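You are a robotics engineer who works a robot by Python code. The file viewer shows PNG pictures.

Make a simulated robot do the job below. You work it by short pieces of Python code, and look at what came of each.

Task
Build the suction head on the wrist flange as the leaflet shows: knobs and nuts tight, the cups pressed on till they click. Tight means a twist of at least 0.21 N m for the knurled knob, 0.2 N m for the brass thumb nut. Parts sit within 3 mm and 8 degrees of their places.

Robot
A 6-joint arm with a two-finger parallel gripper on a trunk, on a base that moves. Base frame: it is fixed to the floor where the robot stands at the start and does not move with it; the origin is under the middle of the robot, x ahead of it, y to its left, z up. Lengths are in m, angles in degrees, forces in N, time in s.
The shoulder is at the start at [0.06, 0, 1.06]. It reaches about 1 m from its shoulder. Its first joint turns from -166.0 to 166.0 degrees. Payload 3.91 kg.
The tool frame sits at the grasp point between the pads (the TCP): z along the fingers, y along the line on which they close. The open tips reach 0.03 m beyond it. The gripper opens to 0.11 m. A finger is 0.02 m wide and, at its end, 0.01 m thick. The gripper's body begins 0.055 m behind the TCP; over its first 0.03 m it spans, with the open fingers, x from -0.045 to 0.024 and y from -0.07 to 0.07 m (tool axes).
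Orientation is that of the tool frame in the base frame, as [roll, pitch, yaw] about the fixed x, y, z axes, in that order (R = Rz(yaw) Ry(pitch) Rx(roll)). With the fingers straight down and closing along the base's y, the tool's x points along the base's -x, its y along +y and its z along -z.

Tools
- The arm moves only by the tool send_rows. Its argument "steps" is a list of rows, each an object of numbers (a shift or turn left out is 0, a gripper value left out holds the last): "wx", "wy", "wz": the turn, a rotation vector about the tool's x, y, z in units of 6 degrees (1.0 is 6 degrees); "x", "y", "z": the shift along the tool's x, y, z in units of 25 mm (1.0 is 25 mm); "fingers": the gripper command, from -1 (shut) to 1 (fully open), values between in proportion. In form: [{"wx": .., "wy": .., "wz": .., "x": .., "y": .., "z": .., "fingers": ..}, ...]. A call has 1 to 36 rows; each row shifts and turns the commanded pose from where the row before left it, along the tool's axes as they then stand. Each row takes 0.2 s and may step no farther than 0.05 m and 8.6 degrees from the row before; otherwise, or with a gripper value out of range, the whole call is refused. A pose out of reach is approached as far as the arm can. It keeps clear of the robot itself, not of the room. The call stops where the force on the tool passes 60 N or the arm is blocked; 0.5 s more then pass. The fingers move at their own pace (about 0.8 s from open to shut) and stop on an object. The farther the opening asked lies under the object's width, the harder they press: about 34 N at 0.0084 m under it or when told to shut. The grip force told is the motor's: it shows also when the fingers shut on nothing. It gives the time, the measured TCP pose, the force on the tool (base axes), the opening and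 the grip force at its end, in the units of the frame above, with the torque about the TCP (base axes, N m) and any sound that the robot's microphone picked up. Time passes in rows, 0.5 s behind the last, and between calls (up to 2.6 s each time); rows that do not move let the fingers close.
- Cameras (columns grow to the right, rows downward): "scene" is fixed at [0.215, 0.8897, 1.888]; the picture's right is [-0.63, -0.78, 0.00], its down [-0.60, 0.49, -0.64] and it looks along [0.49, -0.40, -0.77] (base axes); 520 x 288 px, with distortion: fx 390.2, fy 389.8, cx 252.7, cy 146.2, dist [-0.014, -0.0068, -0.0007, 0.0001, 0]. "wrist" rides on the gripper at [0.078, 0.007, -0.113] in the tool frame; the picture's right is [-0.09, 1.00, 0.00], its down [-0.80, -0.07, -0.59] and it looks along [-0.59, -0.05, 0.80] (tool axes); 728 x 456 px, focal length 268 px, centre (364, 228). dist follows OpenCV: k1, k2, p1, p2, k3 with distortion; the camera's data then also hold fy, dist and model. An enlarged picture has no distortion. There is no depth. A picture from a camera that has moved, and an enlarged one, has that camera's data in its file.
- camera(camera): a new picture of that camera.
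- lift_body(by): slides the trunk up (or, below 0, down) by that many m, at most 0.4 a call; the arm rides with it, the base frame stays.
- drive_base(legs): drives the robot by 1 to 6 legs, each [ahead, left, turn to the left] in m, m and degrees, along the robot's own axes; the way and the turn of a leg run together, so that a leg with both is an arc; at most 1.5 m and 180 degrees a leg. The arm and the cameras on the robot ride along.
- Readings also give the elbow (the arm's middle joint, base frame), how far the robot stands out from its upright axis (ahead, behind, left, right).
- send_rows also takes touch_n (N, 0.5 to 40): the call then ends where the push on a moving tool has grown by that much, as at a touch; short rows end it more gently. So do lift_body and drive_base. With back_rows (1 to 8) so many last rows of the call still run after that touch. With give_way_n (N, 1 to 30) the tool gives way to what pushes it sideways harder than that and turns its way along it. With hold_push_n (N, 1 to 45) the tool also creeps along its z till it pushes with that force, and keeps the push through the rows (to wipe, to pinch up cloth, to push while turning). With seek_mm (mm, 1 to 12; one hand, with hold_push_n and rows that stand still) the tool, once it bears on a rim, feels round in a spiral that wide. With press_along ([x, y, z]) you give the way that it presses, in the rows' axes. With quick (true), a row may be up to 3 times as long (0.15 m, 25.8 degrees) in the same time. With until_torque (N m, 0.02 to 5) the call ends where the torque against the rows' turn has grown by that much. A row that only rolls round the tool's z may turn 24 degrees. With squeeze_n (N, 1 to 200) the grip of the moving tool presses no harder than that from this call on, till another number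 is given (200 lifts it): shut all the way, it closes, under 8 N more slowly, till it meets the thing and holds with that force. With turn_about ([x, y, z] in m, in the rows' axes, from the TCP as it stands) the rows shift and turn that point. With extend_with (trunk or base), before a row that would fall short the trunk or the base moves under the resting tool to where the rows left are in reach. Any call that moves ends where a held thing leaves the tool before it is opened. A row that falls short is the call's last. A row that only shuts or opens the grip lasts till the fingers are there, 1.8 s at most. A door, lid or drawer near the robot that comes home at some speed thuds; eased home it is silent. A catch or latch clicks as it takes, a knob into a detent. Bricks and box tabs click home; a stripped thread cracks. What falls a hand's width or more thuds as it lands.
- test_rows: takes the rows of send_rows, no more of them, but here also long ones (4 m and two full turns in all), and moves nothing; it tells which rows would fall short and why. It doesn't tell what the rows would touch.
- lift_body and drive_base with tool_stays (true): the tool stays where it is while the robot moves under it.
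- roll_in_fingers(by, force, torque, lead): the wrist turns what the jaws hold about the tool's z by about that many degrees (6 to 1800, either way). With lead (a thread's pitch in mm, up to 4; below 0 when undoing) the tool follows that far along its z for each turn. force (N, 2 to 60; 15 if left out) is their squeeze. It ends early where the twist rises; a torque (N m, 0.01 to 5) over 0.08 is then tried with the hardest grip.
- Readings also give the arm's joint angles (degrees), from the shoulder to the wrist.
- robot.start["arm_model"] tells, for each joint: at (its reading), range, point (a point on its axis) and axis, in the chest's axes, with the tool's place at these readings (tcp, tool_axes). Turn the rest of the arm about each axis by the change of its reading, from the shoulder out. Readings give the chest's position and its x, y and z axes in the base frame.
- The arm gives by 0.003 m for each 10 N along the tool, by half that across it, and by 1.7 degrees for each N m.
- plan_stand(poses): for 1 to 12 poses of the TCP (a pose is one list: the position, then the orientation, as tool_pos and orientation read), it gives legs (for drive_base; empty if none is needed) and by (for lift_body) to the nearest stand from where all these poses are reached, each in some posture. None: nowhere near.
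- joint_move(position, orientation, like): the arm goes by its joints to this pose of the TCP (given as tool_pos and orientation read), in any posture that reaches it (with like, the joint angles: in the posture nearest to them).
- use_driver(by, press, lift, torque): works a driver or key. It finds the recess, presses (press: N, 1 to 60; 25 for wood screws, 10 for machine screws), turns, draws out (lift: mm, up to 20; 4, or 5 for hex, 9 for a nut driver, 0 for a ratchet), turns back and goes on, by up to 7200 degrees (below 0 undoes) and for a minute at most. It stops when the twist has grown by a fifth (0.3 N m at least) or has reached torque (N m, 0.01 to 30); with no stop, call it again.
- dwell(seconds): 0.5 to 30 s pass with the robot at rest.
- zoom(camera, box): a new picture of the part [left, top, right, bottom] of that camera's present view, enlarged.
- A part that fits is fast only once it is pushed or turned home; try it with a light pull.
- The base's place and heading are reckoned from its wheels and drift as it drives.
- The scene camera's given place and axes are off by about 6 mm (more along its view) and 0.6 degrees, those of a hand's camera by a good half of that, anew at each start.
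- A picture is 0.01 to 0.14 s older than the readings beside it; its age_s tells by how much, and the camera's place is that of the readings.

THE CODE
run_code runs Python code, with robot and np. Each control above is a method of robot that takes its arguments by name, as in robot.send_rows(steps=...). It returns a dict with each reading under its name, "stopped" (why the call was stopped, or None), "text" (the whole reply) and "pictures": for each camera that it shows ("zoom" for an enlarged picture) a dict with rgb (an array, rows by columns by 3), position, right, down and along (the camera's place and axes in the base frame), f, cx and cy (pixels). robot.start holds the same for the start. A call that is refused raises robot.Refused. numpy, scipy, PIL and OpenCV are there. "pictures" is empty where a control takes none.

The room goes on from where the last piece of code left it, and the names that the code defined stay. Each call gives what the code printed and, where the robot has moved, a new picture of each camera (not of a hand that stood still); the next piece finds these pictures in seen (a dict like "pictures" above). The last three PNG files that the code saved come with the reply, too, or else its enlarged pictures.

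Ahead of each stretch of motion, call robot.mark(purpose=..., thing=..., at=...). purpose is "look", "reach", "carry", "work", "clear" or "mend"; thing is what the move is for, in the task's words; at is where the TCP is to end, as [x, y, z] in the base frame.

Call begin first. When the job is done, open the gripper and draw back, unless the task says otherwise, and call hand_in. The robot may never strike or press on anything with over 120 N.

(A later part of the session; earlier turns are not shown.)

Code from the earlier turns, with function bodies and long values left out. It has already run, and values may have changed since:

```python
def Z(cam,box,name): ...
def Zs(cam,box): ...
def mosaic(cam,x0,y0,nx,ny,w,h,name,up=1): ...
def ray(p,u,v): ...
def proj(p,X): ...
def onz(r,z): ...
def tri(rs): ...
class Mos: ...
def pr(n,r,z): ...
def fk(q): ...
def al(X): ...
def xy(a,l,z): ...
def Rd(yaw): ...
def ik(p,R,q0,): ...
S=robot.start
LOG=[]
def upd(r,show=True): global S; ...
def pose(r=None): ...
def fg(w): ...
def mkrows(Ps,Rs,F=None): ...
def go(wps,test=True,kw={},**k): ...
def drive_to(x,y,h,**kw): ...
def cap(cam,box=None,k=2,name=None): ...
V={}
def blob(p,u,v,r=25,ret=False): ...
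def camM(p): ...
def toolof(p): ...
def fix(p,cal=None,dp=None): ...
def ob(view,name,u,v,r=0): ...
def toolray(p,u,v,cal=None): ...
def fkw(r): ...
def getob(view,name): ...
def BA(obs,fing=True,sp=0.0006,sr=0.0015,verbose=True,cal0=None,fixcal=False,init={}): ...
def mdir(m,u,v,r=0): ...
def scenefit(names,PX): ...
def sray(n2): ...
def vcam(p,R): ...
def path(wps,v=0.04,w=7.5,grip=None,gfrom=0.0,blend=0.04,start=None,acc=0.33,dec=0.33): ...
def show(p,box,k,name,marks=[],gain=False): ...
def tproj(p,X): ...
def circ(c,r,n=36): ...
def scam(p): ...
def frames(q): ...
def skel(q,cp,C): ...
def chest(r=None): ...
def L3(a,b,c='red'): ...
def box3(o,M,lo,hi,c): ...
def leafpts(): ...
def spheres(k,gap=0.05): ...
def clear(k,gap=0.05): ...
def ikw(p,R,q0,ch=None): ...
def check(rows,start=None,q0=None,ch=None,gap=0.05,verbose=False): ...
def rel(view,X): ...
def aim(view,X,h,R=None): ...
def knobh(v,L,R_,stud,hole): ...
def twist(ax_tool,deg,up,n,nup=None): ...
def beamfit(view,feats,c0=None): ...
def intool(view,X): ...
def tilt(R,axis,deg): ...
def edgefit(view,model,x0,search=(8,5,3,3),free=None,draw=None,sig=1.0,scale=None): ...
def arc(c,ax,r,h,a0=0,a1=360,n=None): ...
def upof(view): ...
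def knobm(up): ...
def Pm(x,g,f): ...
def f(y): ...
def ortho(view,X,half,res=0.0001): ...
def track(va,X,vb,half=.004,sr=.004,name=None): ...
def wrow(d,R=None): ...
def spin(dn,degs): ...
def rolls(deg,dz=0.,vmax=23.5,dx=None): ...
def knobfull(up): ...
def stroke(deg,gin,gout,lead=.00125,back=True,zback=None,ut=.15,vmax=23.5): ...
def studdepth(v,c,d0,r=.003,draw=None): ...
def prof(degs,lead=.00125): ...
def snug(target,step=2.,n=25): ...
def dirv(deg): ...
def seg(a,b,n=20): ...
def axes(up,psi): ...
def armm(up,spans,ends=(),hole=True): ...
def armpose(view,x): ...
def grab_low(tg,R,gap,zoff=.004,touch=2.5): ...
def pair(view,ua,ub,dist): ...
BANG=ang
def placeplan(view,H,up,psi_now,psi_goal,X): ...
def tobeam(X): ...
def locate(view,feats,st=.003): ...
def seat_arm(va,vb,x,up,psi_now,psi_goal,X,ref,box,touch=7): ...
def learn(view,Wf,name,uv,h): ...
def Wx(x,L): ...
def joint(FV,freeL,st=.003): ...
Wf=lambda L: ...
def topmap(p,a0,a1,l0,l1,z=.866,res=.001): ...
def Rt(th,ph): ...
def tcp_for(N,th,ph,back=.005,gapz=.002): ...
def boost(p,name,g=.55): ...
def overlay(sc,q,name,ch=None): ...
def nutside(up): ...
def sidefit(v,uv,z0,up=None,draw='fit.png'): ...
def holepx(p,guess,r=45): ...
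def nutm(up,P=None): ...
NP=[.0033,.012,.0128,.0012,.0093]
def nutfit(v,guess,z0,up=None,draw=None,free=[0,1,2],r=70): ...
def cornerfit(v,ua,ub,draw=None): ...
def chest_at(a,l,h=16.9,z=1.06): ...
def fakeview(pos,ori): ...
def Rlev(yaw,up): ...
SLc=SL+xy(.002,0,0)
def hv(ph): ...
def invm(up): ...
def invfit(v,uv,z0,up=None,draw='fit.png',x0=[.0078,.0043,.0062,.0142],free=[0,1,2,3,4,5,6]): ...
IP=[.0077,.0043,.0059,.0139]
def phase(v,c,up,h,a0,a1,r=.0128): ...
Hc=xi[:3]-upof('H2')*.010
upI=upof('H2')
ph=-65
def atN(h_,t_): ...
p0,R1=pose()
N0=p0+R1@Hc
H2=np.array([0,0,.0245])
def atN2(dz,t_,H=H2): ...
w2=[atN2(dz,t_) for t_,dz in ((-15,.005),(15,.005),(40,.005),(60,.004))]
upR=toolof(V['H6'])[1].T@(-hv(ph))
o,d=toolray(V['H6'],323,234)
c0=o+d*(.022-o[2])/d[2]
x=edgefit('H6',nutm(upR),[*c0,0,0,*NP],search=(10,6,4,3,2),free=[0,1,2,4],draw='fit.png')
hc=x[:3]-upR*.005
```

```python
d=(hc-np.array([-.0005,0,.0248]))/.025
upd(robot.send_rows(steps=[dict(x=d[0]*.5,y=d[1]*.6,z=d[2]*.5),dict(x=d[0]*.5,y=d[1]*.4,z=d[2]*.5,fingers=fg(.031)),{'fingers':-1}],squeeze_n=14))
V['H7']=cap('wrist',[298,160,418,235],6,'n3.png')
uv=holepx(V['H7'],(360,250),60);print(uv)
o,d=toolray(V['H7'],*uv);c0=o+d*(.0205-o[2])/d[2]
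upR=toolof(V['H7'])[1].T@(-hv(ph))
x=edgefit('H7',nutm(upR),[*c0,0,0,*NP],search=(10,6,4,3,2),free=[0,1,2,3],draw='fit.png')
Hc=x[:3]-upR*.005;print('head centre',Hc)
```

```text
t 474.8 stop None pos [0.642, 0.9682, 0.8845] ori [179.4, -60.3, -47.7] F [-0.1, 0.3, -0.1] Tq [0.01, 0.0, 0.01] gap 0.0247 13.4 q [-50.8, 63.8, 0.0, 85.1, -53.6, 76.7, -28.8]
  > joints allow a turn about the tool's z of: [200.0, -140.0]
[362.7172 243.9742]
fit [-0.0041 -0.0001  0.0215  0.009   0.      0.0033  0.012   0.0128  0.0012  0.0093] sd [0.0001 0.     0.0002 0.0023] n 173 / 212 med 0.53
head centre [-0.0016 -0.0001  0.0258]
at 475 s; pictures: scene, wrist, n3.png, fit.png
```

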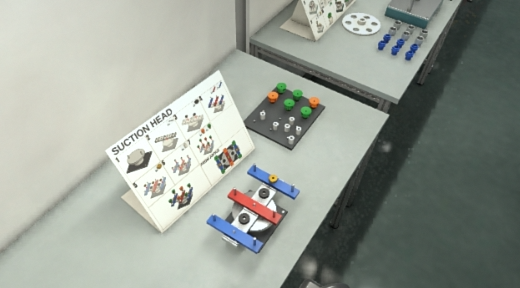

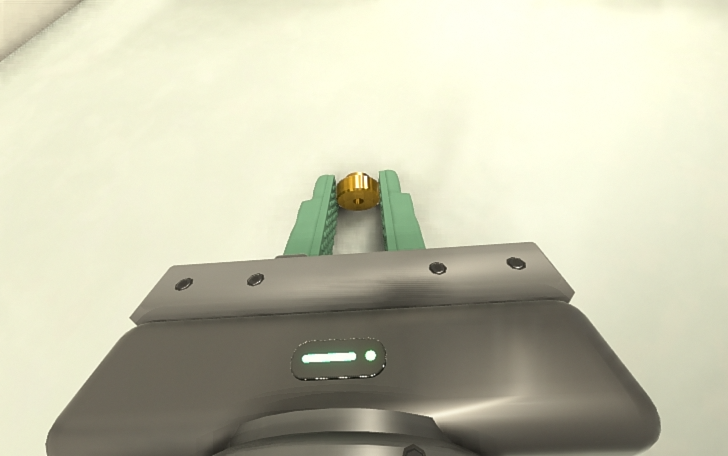

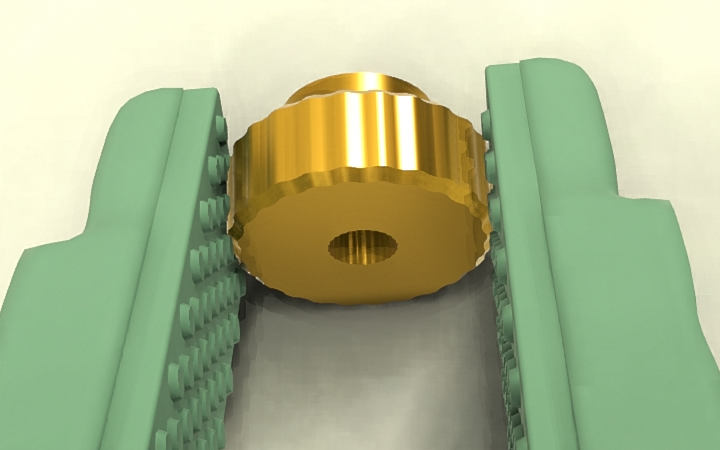

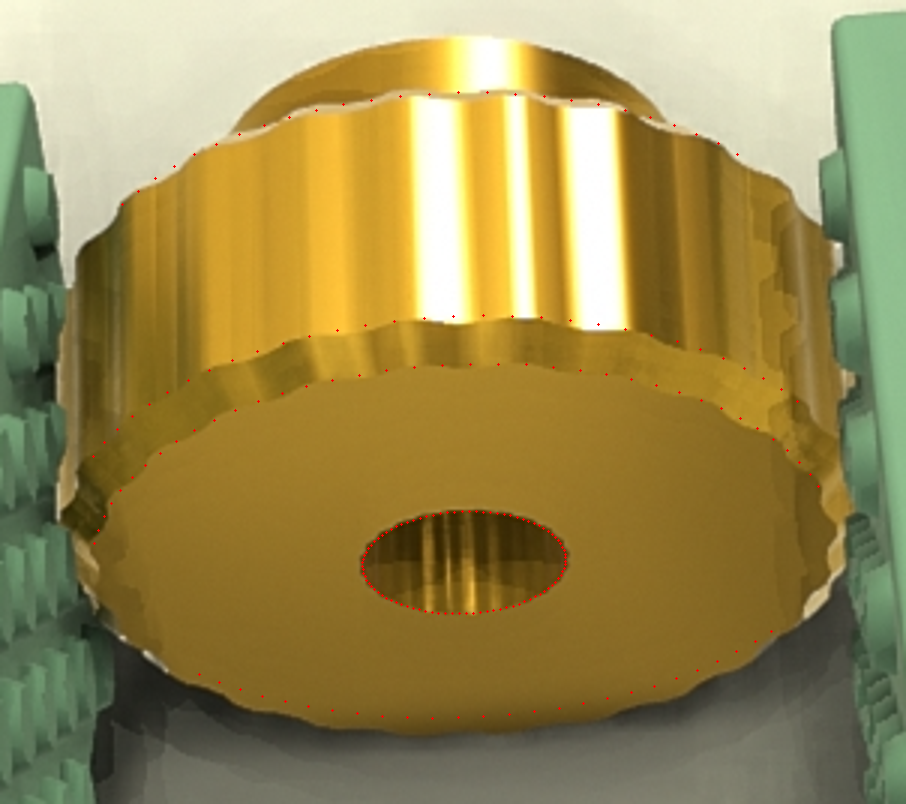

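```python
p0,R1=pose();N0=p0+R1@Hc
def atN(h_,t_): return (np.array([N0[0],N0[1],.8595+h_])-Rt(t_,ph)@Hc,Rt(t_,ph))
w2=[atN(h_,t_) for t_,h_ in ((45,.019),(15,.020),(-10,.019),(-30,.0135))]
st,q=check(path(w2,v=.02,blend=.003),gap=.025)
go(w2,v=.02,blend=.003)
r=upd(robot.send_rows(steps=[wrow([0,0,-.0012])]*5,touch_n=4))
V['H8']=cap('wrist',[298,160,418,235],6,'n3.png')
print('nut axis in world',al(toolof(V['H8'])[1]@upR),'centre',al(pose()[0]+pose()[1]@Hc))
```

```text
rows 15 leaf/wall/table [(0.075, 'cam', 14), (0.288, 'wrist', 14), (0.016, 'body', 0)] ik 0.0 dq 10.0 q [ -18.   51.    0.   79.   35.   60. -118.]
t 478.1 stop None pos [0.6662, 0.9391, 0.895] ori [179.8, 30.0, -47.9] F [-0.5, -0.2, -0.6] Tq [-0.04, 0.01, 0.0] gap 0.0247 13.7 q [-18.5, 50.9, 0.0, 78.6, 35.1, 59.8, -117.6]
  > joints allow a turn about the tool's z of: [290.0, -50.0]
t 479.3 stop None pos [0.6661, 0.9405, 0.8914] ori [180.0, 30.0, -47.9] F [-0.4, -0.3, 2.2] Tq [0.05, -0.01, 0.01] gap 0.0247 13.4 q [-18.5, 51.3, 0.0, 78.6, 35.3, 59.3, -117.8]
  > joints allow a turn about the tool's z of: [290.0, -50.0]
nut axis in world [ 0.0015 -0.0065  1.    ] centre [0.9047 0.7192 0.8699]
at 479 s; pictures: scene, wrist, n3.png
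```

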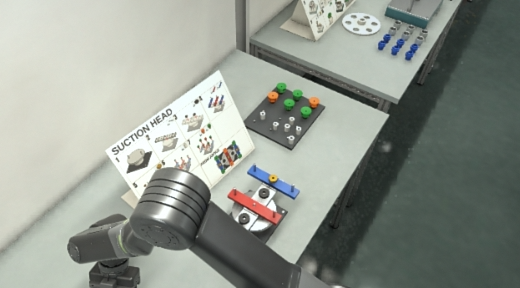

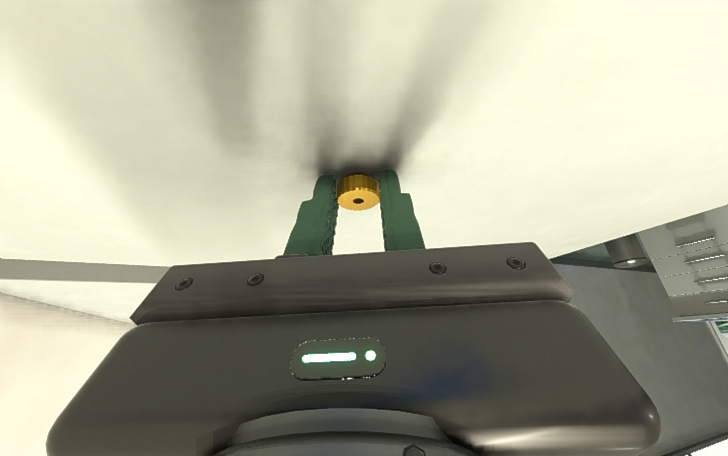

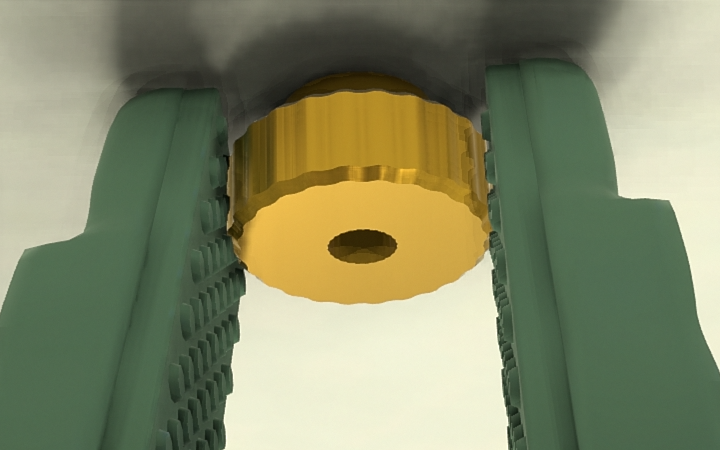

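```python
p0,R1=pose();N0=p0+R1@Hc
upd(robot.send_rows(steps=[{'fingers':fg(.038)}]),False)
H2=np.array([0,0,.0255])
w2=[(N0+[0,0,.004]-Rt(-18,ph)@H2,Rt(-18,ph)),(N0+[0,0,.0005]-Rt(0,ph)@H2,Rt(0,ph))]
robot.mark(purpose='reach',thing='brass thumb nut, upright grip',at=[float(N0[0]),float(N0[1]),.892])
go(w2,v=.02,blend=.003)
V['I']=cap('wrist',[298,150,418,225],6,'n3.png')
xn=nutfit('I',(355,280),.021)
```

```text
t 482.0 stop None pos [0.6567, 0.9513, 0.8939] ori [-180.0, 0.1, -48.2] F [1.0, 0.9, 0.1] Tq [-0.03, 0.0, 0.0] gap 0.0377 0.2 q [-32.9, 47.7, 0.0, 86.3, 0.1, 45.8, -82.3]
  > joints allow a turn about the tool's z of: [250.0, -90.0]
fit [ 0.0014 -0.0009  0.0209  0.      0.      0.0033  0.012   0.0128  0.0012  0.0093] sd [0.0001 0.     0.0001] n 185 / 212 med 0.61
nut top in tool [ 0.0014 -0.0009  0.0209] world [0.9062 0.7181 0.8743]
at 482 s; pictures: scene, wrist, n3.png
```

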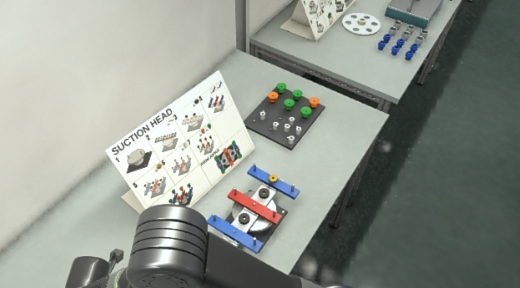

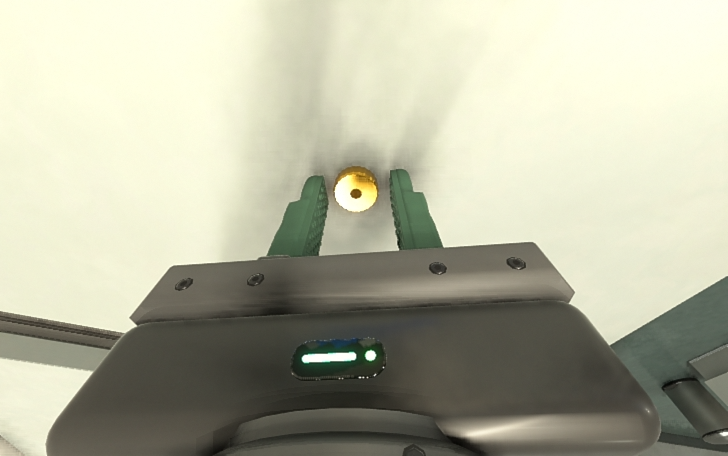

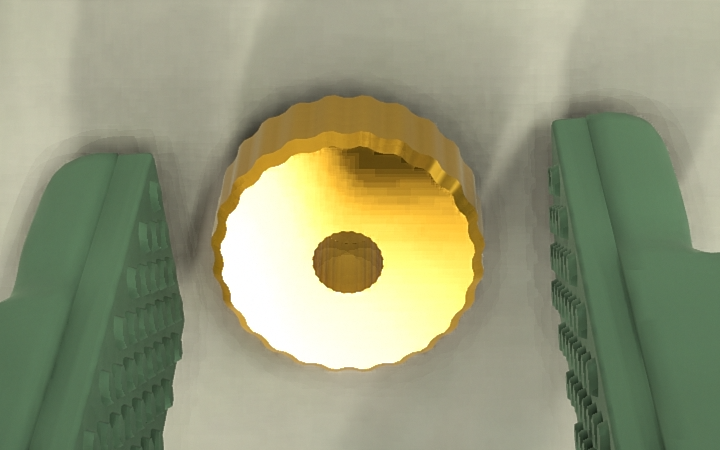

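```python
d=(xn[:3]-np.array([0,0,.017]))/.025
upd(robot.send_rows(steps=[dict(x=d[0],y=d[1],z=d[2],fingers=fg(.031)),{'fingers':-1}],squeeze_n=16))
V['I1']=cap('wrist',[298,150,418,225],6)
xn=nutfit('I1',(355,290),.017)
assert S['finger_force']>10
p0,R0_=pose();Rg=Rd(287)
hov=np.array([SLc[0],SLc[1],1.023])
wps=[(p0+xy(-.004,-.006,.007),None),(xy(.79,.555,.900),Rg),(xy(.785,.545,1.018),None),(hov,None)]
check(path(wps,v=.022,acc=.22,blend=.02),gap=.026)
robot.mark(purpose='carry',thing='brass thumb nut',at=[float(SLc[0]),float(SLc[1]),0.978])
r=go(wps,v=.022,acc=.22,blend=.02)
V['F']=cap('wrist',[298,125,418,235],6,'a.png')
V['Fw']=cap('wrist',[200,90,520,260],3,'aw.png')
```

```text
t 483.7 stop None pos [0.6573, 0.9507, 0.89] ori [-180.0, 0.0, -48.2] F [0.0, -0.4, 3.0] Tq [-0.01, 0.1, 0.01] gap 0.0245 16.7 q [-32.7, 48.3, 0.0, 86.1, 0.0, 45.4, -82.4]
  > joints allow a turn about the tool's z of: [250.0, -90.0]
fit [0.0006 0.     0.0167 0.     0.     0.0033 0.012  0.0128 0.0012 0.0093] sd [0.0001 0.     0.0001] n 186 / 212 med 0.59
nut top in tool [0.0006 0.     0.0167] world [0.9063 0.7166 0.8742]
rows 25 leaf/wall/table [(0.143, 'cam', 4), (0.325, 'body', 0), (0.082, 'body', 0)] ik 0.0 dq 3.9 q [  4.  17.   0. 111.   0.  53. -95.]
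t 489.7 stop None pos [0.6129, 0.6137, 1.0193] ori [180.0, -0.1, -72.8] F [-0.1, 0.5, -1.0] Tq [0.01, -0.03, 0.02] gap 0.0244 16.4 q [4.1, 16.9, 0.0, 110.8, -0.1, 52.2, -94.6]
  > joints allow a turn about the tool's z of: [260.0, -70.0]
at 490 s; pictures: scene, wrist, a.png, aw.png
```

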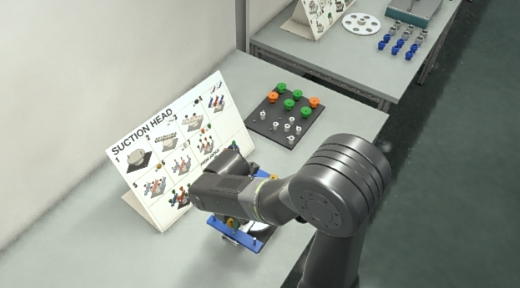

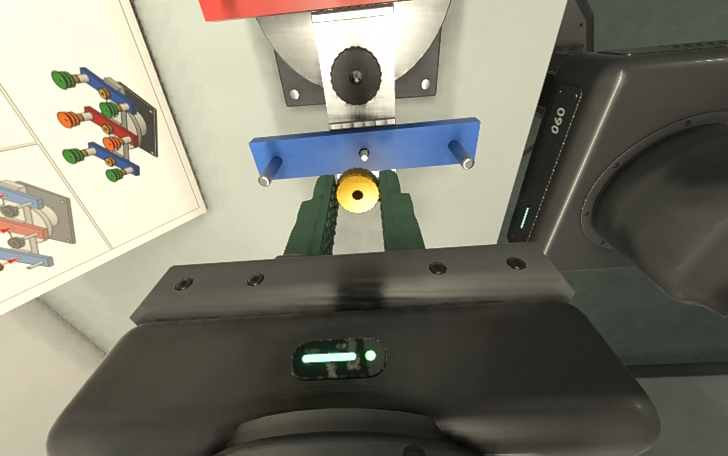

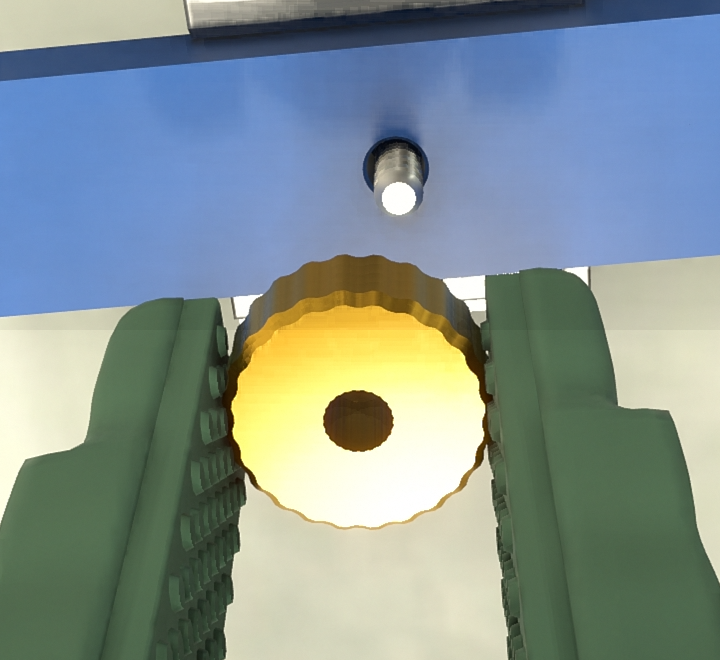

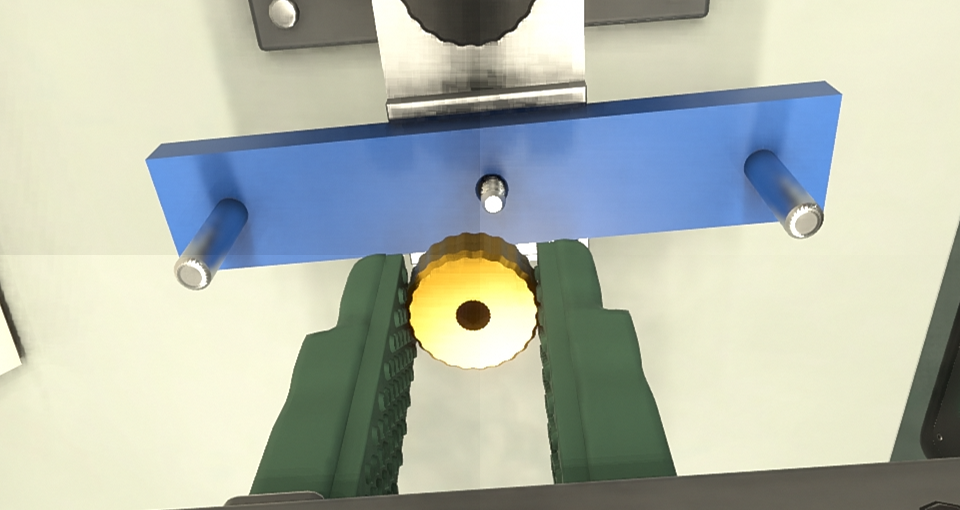

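```python
xn=nutfit('F',(358,420),.018,free=[0,1,2,3,4],draw='fit.png')
xn0=nutfit('I1',(355,290),.017,free=[0,1,2,3,4],draw='fit0.png')
print(holepx(V['I1'],(355,290),70)+[0,150],holepx(V['F'],(358,420),70))
uvS=blob(V['F'],399,198,r=24);print(uvS)
c_a=cornerfit('Fw',(146,160),(842,95))
Xs=onz(ray(fix(V['F']),*uvS),c_a[2]+.008);print('stud',al(Xs),intool('F',Xs),'stud-centre',al(Xs-c_a))
```

```text
fit [ 0.0004 -0.0001  0.0207 -0.0028  0.0142  0.0033  0.012   0.0128  0.0012  0.0093] sd [0.0001 0.     0.0002 0.0032 0.0049] n 191 / 212 med 0.56
nut top in tool [ 0.0004 -0.0001  0.0207] world [0.7656 0.4066 1.001 ]
fit [ 0.0006 -0.      0.0167 -0.0029  0.0107  0.0033  0.012   0.0128  0.0012  0.0093] sd [0.0001 0.     0.0002 0.0031 0.0051] n 187 / 212 med 0.63
nut top in tool [ 0.0006 -0.      0.0167] world [0.9063 0.7166 0.8741]
[357.505  440.4799] [357.8613 420.5254]
(398.2916145324707, 197.97278213500977)
fit [0.0032 0.0039 0.0776 0.0005] sd [0. 0. 0. 0.] n 70 / 70 med 0.25
stud [0.7613 0.4044 0.9521] [0.0026 0.0042 0.0696] stud-centre [-0.0003  0.0007  0.008 ]
at 490 s; pictures: fit.png, fit0.png
```

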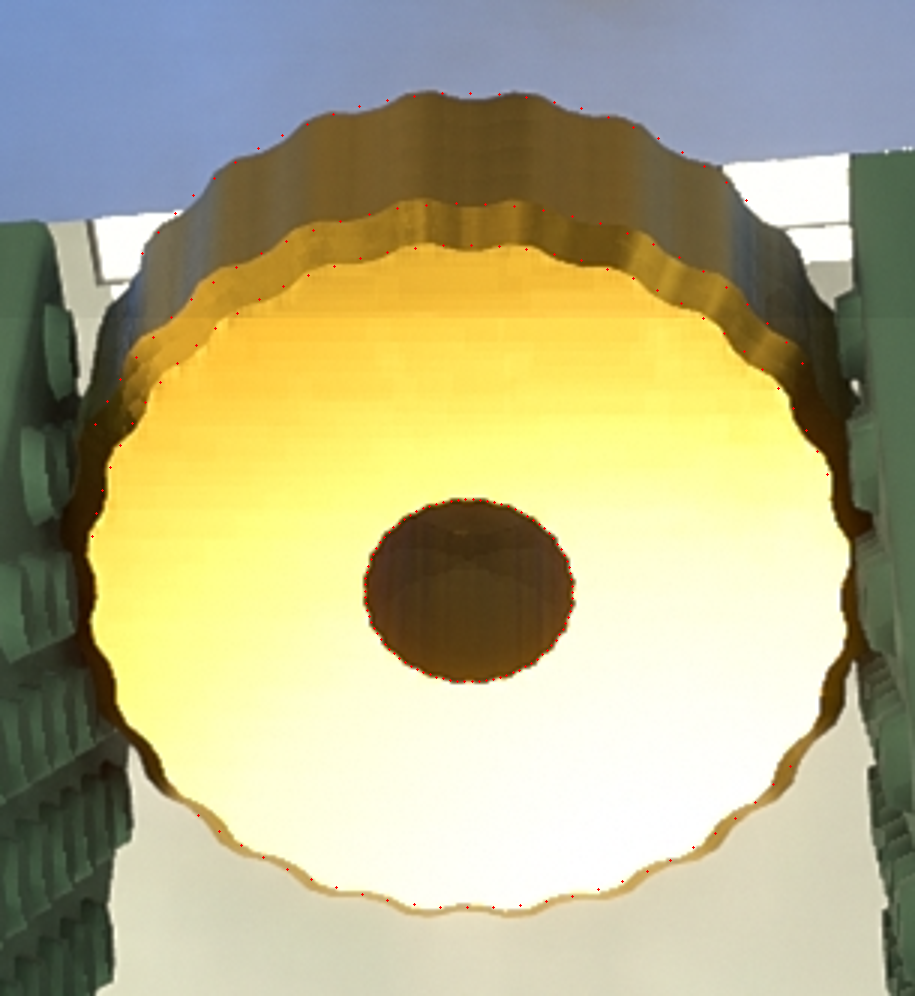

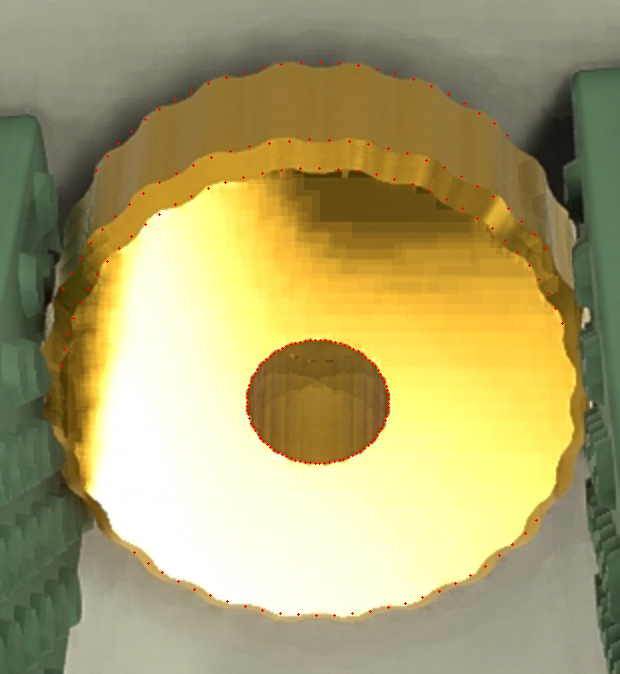

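```python
HB=xn[:3]+[0,0,.015]
tgt=aim('F',Xs+[0,0,.003],HB,Rg);print(tgt-pose()[0])
go([(tgt+[0,0,.012],Rg),(tgt,None)],v=.012,blend=.005)
V['F1w']=cap('wrist',[170,90,550,260],3,'aw.png');V['F1']=cap('wrist',[298,150,418,225],6)
xn=nutfit('F1',(358,270),.0207)
def armcorners(v,c,sgn=1):
    "predicted pixels of the arm's near top corners"
    p=fix(V[v]);tR=toolof(V[v])[1];w=dirv(BANG);w=w*np.sign(w@tR[:,0]);e=dirv(BANG-90);e=e*np.sign(e@tR[:,1])
    return proj(p,c+w*.015-e*.082),proj(p,c+w*.015+e*.082)
print(armcorners('F1w',c_a))
```

```text
[-0.0035 -0.0034 -0.0309]
t 491.2 stop None pos [0.6105, 0.6097, 0.9907] ori [-179.8, 0.2, -73.1] F [0.2, -0.5, -0.3] Tq [0.0, -0.01, 0.01] gap 0.0244 15.9 q [4.8, 20.3, 0.0, 113.4, 0.2, 46.1, -95.2]
  > joints allow a turn about the tool's z of: [260.0, -70.0]
fit [ 0.0006 -0.      0.0204  0.      0.      0.0033  0.012   0.0128  0.0012  0.0093] sd [0.0001 0.     0.0001] n 186 / 212 med 0.46
nut top in tool [ 0.0006 -0.      0.0204] world [0.7619 0.4043 0.9717]
(array([173.8432, 216.7302]), array([965.0398, 146.2223]))
at 491 s; pictures: scene, wrist, aw.png
```

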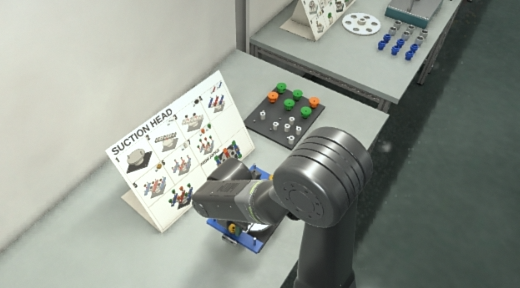

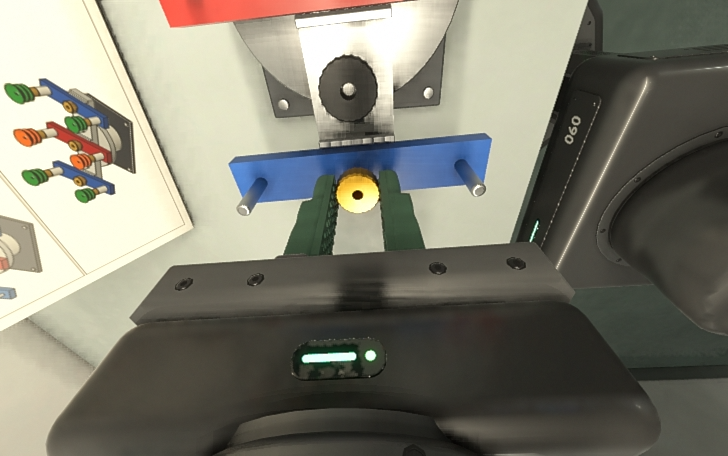

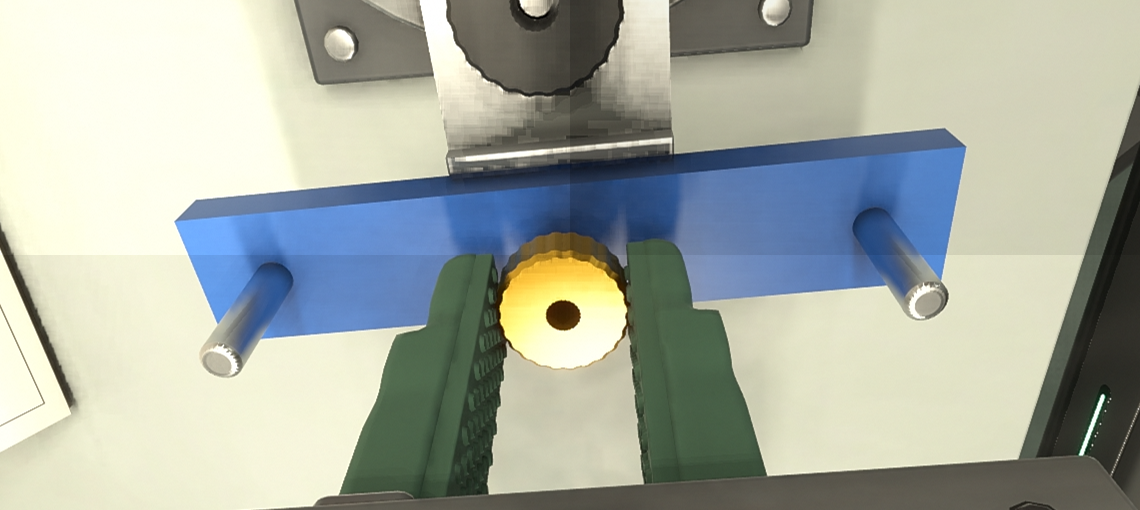

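```python
c_b=cornerfit('F1w',(175,222),(966,147))
st_=intool('F1w',Xs-c_a+c_b);HB=xn[:3]+[0,0,.015];d=st_-HB;print('stud - nut bottom',d)
assert np.abs(d[:2]).max()<.003 and d[2]>.001
robot.mark(purpose='work',thing='brass thumb nut on the left stud',at=[float(v) for v in pose()[0]-[0,0,.012]])
r=upd(robot.send_rows(steps=[dict(x=d[0]/.025,y=d[1]/.025,z=(d[2]-.0015)/.025)]+[dict(z=.0012/.025)]*7,touch_n=5))
V['F2w']=cap('wrist',[170,90,550,260],3);V['F2']=cap('wrist',[298,150,418,225],6)
c_c=cornerfit('F2w',*armcorners('F2w',c_b),draw='fit.png');xn=nutfit('F2',(358,270),.0207)
print('stud top - nut bottom',intool('F2w',Xs-c_a+c_c)-xn[:3]-[0,0,.015])
```

```text
fit [0.0011 0.0003 0.0475 0.001 ] sd [0. 0. 0. 0.] n 70 / 70 med 0.12
stud - nut bottom [-0.0003  0.0007  0.0041]
t 492.9 stop stopped in row 6: the force on the tool changed by as much as was asked; the commanded pose now lies on the row's line, as far along as the tool got pos [0.6103, 0.6096, 0.983] ori [-179.8, 0.2, -73.1] F [0.9, 0.5, 0.7] Tq [-0.02, 0.01, 0.01] gap 0.0244 16.5 q [4.9, 21.0, 0.0, 113.9, 0.3, 44.8, -95.3]
  > joints allow a turn about the tool's z of: [260.0, -70.0]
  > stopped in row 6: the force on the tool changed by as much as was asked; the commanded pose now lies on the row's line, as far along as the tool got
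numpy/_core/fromnumeric.py:3860: RuntimeWarning: Mean of empty slice.
  return _methods._mean(a, axis=axis, dtype=dtype,
numpy/_core/_methods.py:144: RuntimeWarning: invalid value encountered in scalar divide
  ret = ret.dtype.type(ret / rcount)
fit [ 0.1259  0.0717 -0.0402  0.6371] sd [nan nan nan nan] n 0 / 70 med nan
fit [ 0.0006 -0.0001  0.0208  0.      0.      0.0033  0.012   0.0128  0.0012  0.0093] sd [0.0001 0.     0.0001] n 188 / 212 med 0.47
nut top in tool [ 0.0006 -0.0001  0.0208] world [0.7604 0.4038 0.9627]
stud top - nut bottom [ 0.1245  0.072  -0.084 ]
at 493 s; pictures: scene, wrist, fit.png
```

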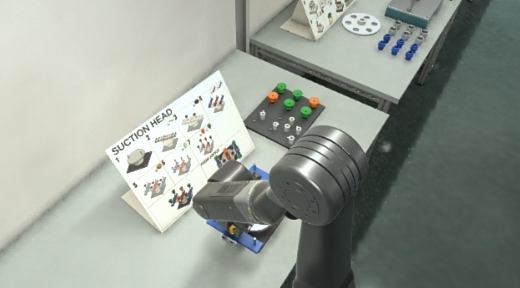

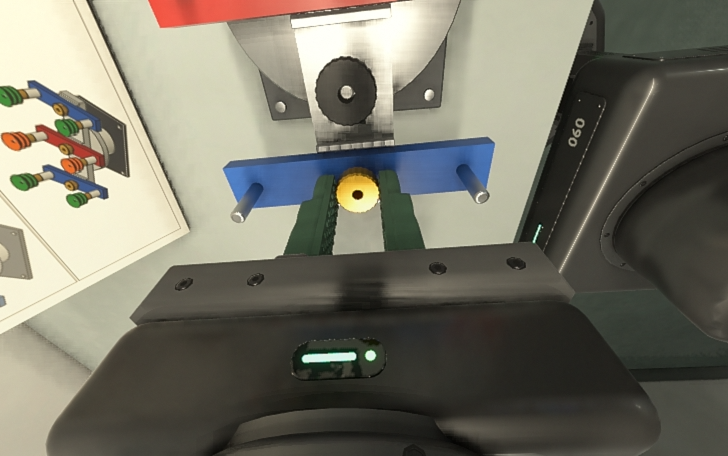

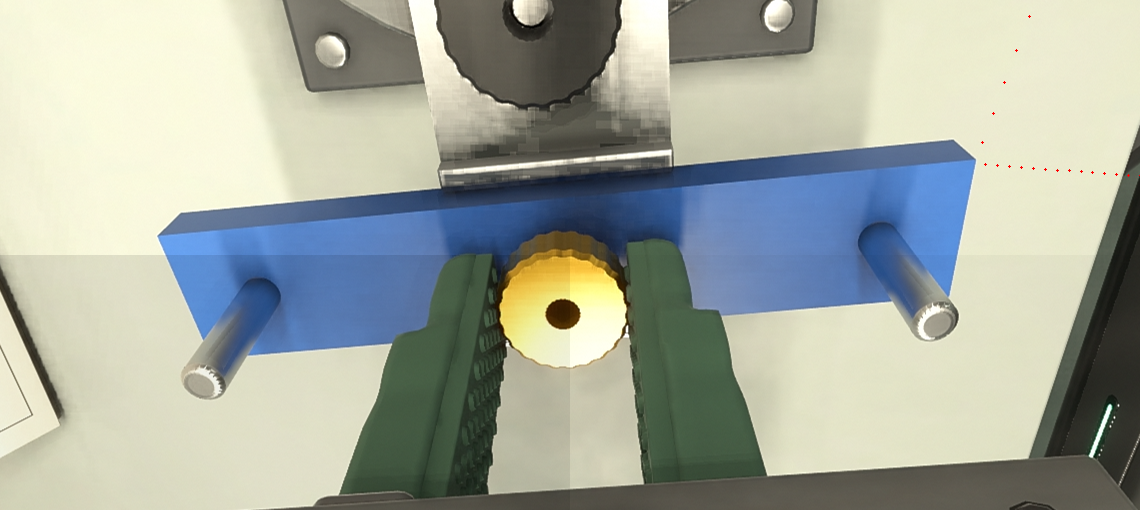

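```python
c_c=cornerfit('F2w',(158,236),(976,159))
d=intool('F2w',Xs-c_a+c_c)-xn[:3]-[0,0,.015];print('stud top - nut bottom',d)
assert d[2]<-.002
r=upd(robot.send_rows(steps=rolls(256,0,20),hold_push_n=4,squeeze_n=22))
V['F3']=cap('wrist',[298,150,418,225],6,'a.png')
```

```text
fit [ 0.0009 -0.0005  0.0405  0.0011] sd [0. 0. 0. 0.] n 70 / 70 med 0.23
stud top - nut bottom [-0.0004 -0.0001 -0.0033]
t 496.4 stop None pos [0.6086, 0.6073, 0.9829] ori [179.9, 0.0, 31.0] F [0.0, -3.5, 1.1] Tq [-0.15, 0.04, 0.01] gap 0.0244 20.0 q [4.8, 21.2, 0.0, 114.1, -0.1, 44.6, 160.9]
  > joints allow a turn about the tool's z of: [10.0, -330.0]
at 496 s; pictures: scene, wrist, a.png
```

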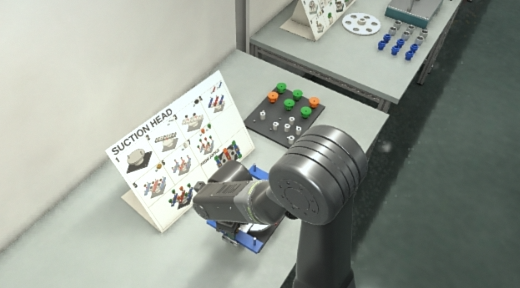

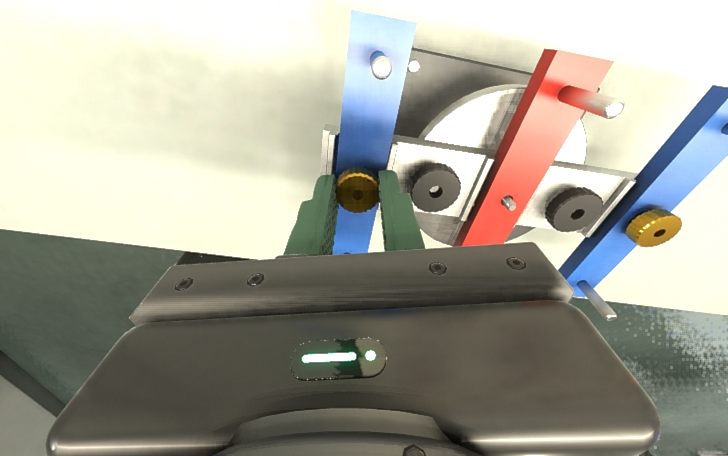

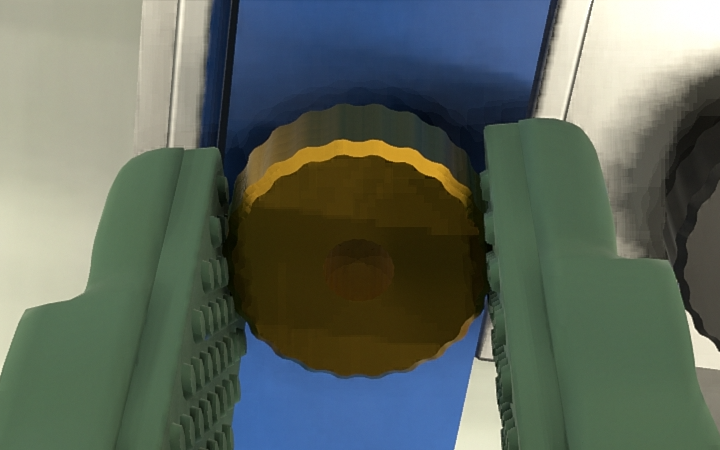

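```python
upd(robot.send_rows(steps=[{'fingers':fg(.033)}]+rolls(-324,.003),squeeze_n=26),False)
V['F4']=cap('wrist',[298,150,418,225],6,'a.png')
xn=nutfit('F4',(358,290),.0175);print(S['tool_pos'])
```

```text
fit [0.0013 0.0015 0.0162 0.     0.     0.0033 0.012  0.0128 0.0012 0.0093] sd [0.0001 0.     0.0003] n 57 / 212 med 0.88
nut top in tool [0.0013 0.0015 0.0162] world [0.7619 0.402  0.9633]
[0.609, 0.6075, 0.9787]
at 501 s; pictures: scene, wrist, a.png
```

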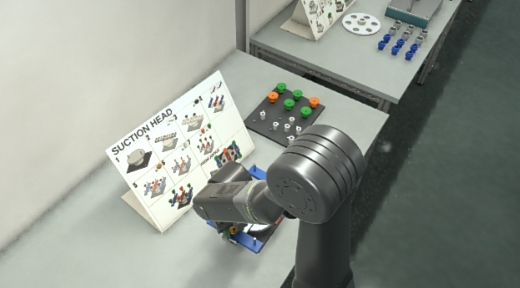

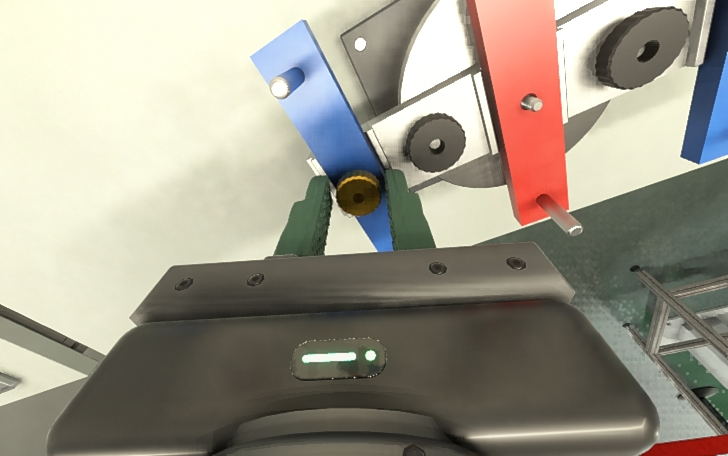

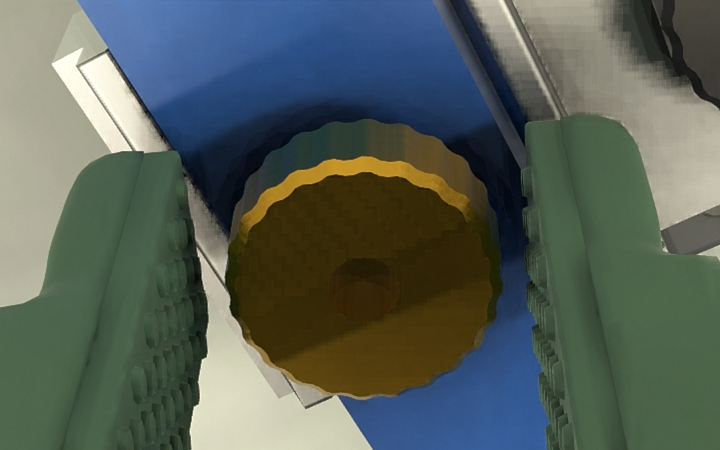

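```python
upd(robot.send_rows(steps=[{'y':.0005/.025,'x':.0003/.025}]),False)
for i in range(3):
    r=stroke(326,.0185,.033,lead=.001,zback=-.0002,ut=.14)
    if r['stopped']: break
else:
    upd(robot.send_rows(steps=[{'fingers':fg(.0185)}]),False)
    r=upd(robot.send_rows(steps=prof([10,20,23,23,23,23,23,20,15]+[8]*20,.001),until_torque=.14))
print(S['tool_pos'],S['joint angles'][6])
```

```text
fwd: stop None z 0.978 F [-0.2, -1.6, -0.7] Tz 0.0 gap 0.0244 22.7 q6 162.8 []
fwd: stop None z 0.9769 F [-1.3, -1.0, 3.2] Tz 0.03 gap 0.025 23.1 q6 162.8 []
fwd: stop None z 0.9757 F [1.5, -2.3, 4.1] Tz 0.06 gap 0.0249 23.0 q6 163.1 []
t 534.4 stop stopped in row 3: the torque grew by the amount asked; the commanded pose is now the measured one pos [0.5954, 0.6026, 0.9739] ori [178.7, -0.2, -117.7] F [0.1, 1.0, 1.1] Tq [-0.01, -0.01, 0.02] gap 0.0606 0.1 q [5.4, 21.7, 0.0, 115.7, 0.9, 43.6, -51.9]
  > joints allow a turn about the tool's z of: [220.0, -120.0]
  > stops so far: 1, the hardest at 74 N
  > stopped in row 3: the torque grew by the amount asked; the commanded pose is now the measured one
[0.5954, 0.6026, 0.9739] -51.9
at 534 s; hardest force stop 74 N; pictures: scene, wrist
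```

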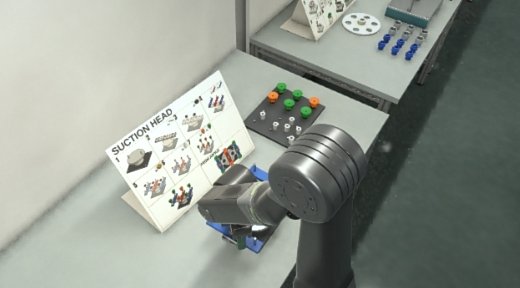

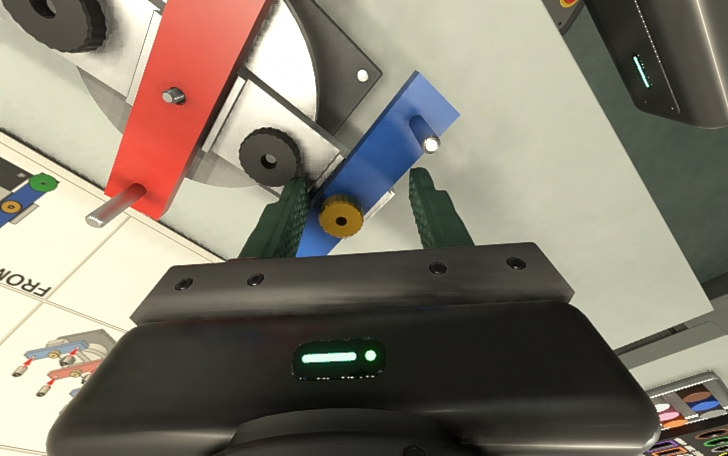

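```python
for l in LOG[-12:]:
    print(l['t'],l['tool_pos'],l['orientation'],'F',l['wrist_force'],'Tq',l['ft_torque'],'gap',l['finger_gap'],l['finger_force'],'q6',l['joint angles'][6],l['stopped'])
print(LOG[-3]['text']);print(LOG[-2]['text'][-400:])
V['J']=cap('wrist',[220,100,480,270],4,'a.png');sa=cap('scene',[190,150,320,270],6,'s.png')
```

```text
501.6 [0.609, 0.6075, 0.9788] [-179.9, 0.1, -5.5] F [0.7, -0.7, 0.1] Tq [-0.02, 0.02, 0.0] gap 0.0325 0.2 q6 -163.0 None
502.6 [0.6099, 0.6075, 0.9797] [-179.8, 0.0, -5.5] F [-0.2, -2.3, -0.5] Tq [0.0, -0.02, 0.03] gap 0.0244 23.3 q6 -163.2 None
506.2 [0.6095, 0.6083, 0.978] [-179.9, -0.1, 28.7] F [-0.2, -1.6, -0.7] Tq [-0.13, -0.04, 0.0] gap 0.0244 22.7 q6 162.8 None
510.2 [0.6094, 0.6081, 0.9779] [-179.8, 0.0, -5.1] F [0.6, -0.5, 1.4] Tq [-0.03, 0.0, 0.01] gap 0.0327 0.0 q6 -163.4 None
511.0 [0.6092, 0.6084, 0.9776] [-179.8, 0.1, -5.1] F [-2.0, -0.5, -1.1] Tq [0.01, -0.02, 0.02] gap 0.025 23.1 q6 -163.6 None
514.6 [0.6092, 0.6075, 0.9769] [-179.9, 0.0, 28.8] F [-1.3, -1.0, 3.2] Tq [-0.01, 0.04, 0.03] gap 0.025 23.1 q6 162.8 None
518.9 [0.6089, 0.6094, 0.9753] [-179.9, 0.2, -5.1] F [-0.4, 0.0, 1.7] Tq [-0.03, 0.01, -0.02] gap 0.0327 0.0 q6 -163.2 None
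519.6 [0.6101, 0.6076, 0.9758] [-179.8, -0.1, -5.2] F [0.8, -3.6, 1.9] Tq [-0.01, 0.06, 0.0] gap 0.0251 23.7 q6 -163.4 None
524.4 [0.6098, 0.6074, 0.9757] [-180.0, -0.1, 28.8] F [1.5, -2.3, 4.1] Tq [0.04, 0.06, 0.06] gap 0.0249 23.0 q6 163.1 None
528.3 [0.5961, 0.6036, 0.9728] [178.1, -0.3, -104.6] F [1.3, 0.7, -4.5] Tq [0.0, 0.04, -1.81] gap 0.0833 16.1 q6 -65.0 stopped in row 14: the force on the tool passed its limit at 74 N (the readings are from after the stop); the commanded pose is now the measured one
533.4 [0.5959, 0.6032, 0.9729] [178.2, 0.1, -104.8] F [3.0, 4.0, -0.6] Tq [0.04, -0.03, -2.34] gap 0.0809 23.3 q6 -65.4 None
534.4 [0.5954, 0.6026, 0.9739] [178.7, -0.2, -117.7] F [0.1, 1.0, 1.1] Tq [-0.01, -0.01, 0.02] gap 0.0606 0.1 q6 -51.9 stopped in row 3: the torque grew by the amount asked; the commanded pose is now the measured one
t: 528.3
tool_pos: [0.5961, 0.6036, 0.9728]
orientation: [178.1, -0.3, -104.6]
wrist_force: [1.3, 0.7, -4.5]
ft_torque: [0.0, 0.04, -1.81]
finger_gap: 0.0833
finger_force: 16.1
joint angles: [5.6, 21.9, 0.0, 115.6, 0.7, 44.2, -65.0]
elbow: [0.3878, 0.6264, 1.4752]
joints allow a turn about the tool's z of: [240.0, -100.0]
trunk travel left (down, up): [-0.475, 0.065]
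robot x, y, heading: [0.2176, 0.5879, 16.6]
stands out: [0.43, 0.28, 0.28, 0.28]
chest position: [0.2185, 0.5882, 1.0598]
chest axes: [[0.9584, 0.2854, -0.0009], [-0.2854, 0.9584, 0.0], [0.0009, 0.0003, 1.0]]
stops so far: 1, the hardest at 74 N
stopped in row 14: the force on the tool passed its limit at 74 N (the readings are from after the stop); the commanded pose is now the measured one
, 44.1, -65.4]
elbow: [0.3856, 0.6264, 1.4779]
joints allow a turn about the tool's z of: [240.0, -100.0]
trunk travel left (down, up): [-0.475, 0.065]
robot x, y, heading: [0.2152, 0.5877, 16.5]
stands out: [0.431, 0.28, 0.28, 0.28]
chest position: [0.2177, 0.588, 1.0599]
chest axes: [[0.9588, 0.2841, -0.001], [-0.2841, 0.9588, -0.0001], [0.0009, 0.0003, 1.0]]
stops so far: 1, the hardest at 74 N
at 535 s; pictures: a.png, s.png
```

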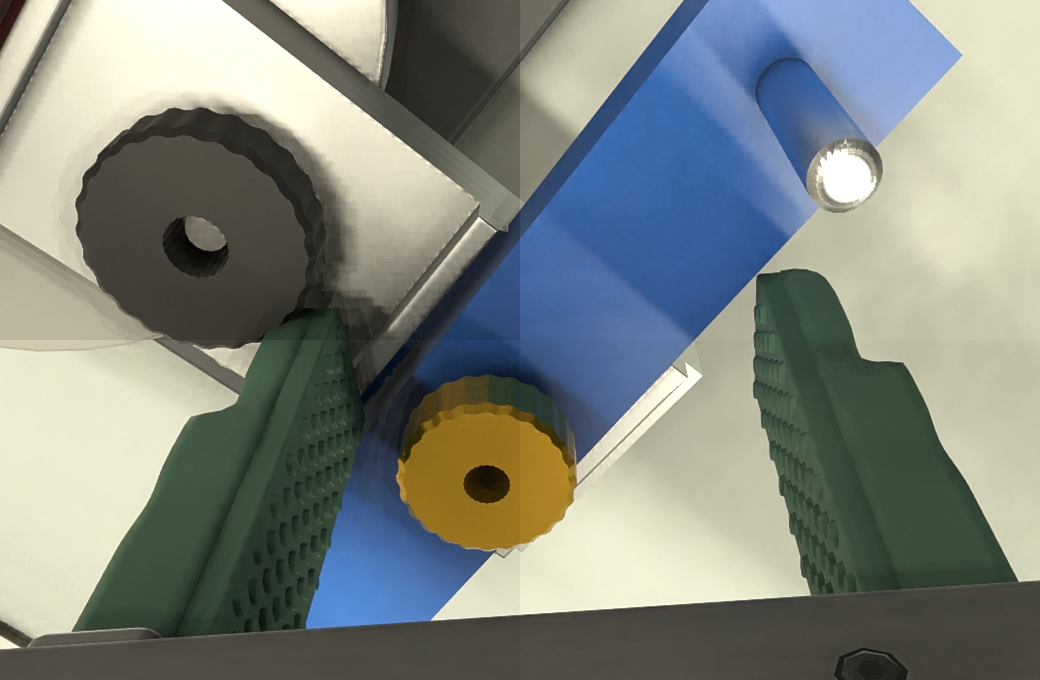

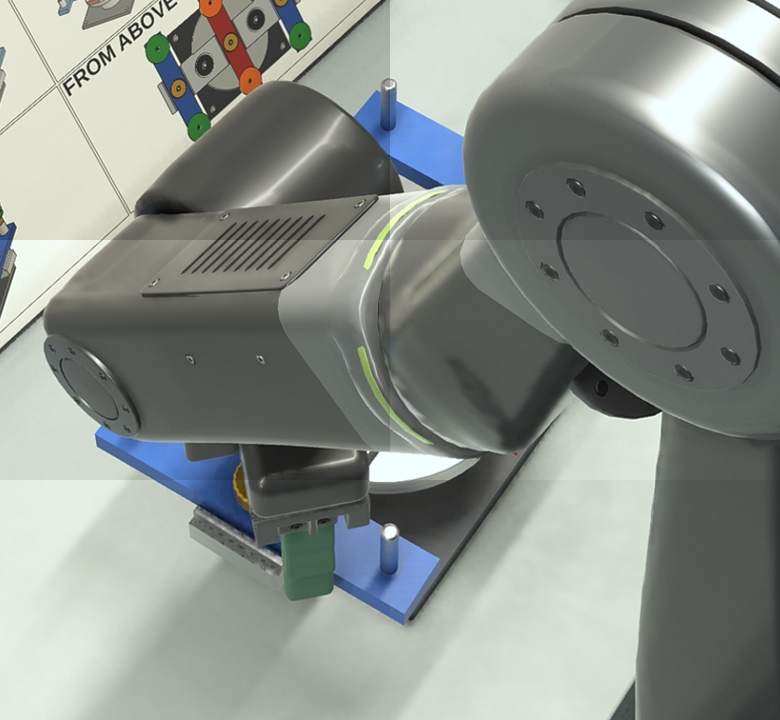

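```python
p0,R0_=pose()
robot.mark(purpose='mend',thing='fingertips caught beside the blue arm',at=[float(p0[0]),float(p0[1]),.983])
row=wrow([0,0,.004]);row['fingers']=fg(.066)
r=upd(robot.send_rows(steps=[{'fingers':fg(.066)},row,wrow([0,0,.004])]))
V['J1']=cap('wrist',[200,40,500,280],3,'a.png')
xn=None
```

```text
t 536.0 stop None pos [0.5945, 0.6027, 0.9816] ori [178.7, -0.5, -118.2] F [-0.3, 0.2, -0.5] Tq [0.01, 0.0, -0.02] gap 0.0658 0.0 q [5.3, 20.6, 0.0, 115.3, 0.6, 45.3, -51.0]
  > joints allow a turn about the tool's z of: [220.0, -120.0]
  > stops so far: 1, the hardest at 74 N
at 536 s; pictures: scene, wrist, a.png
```

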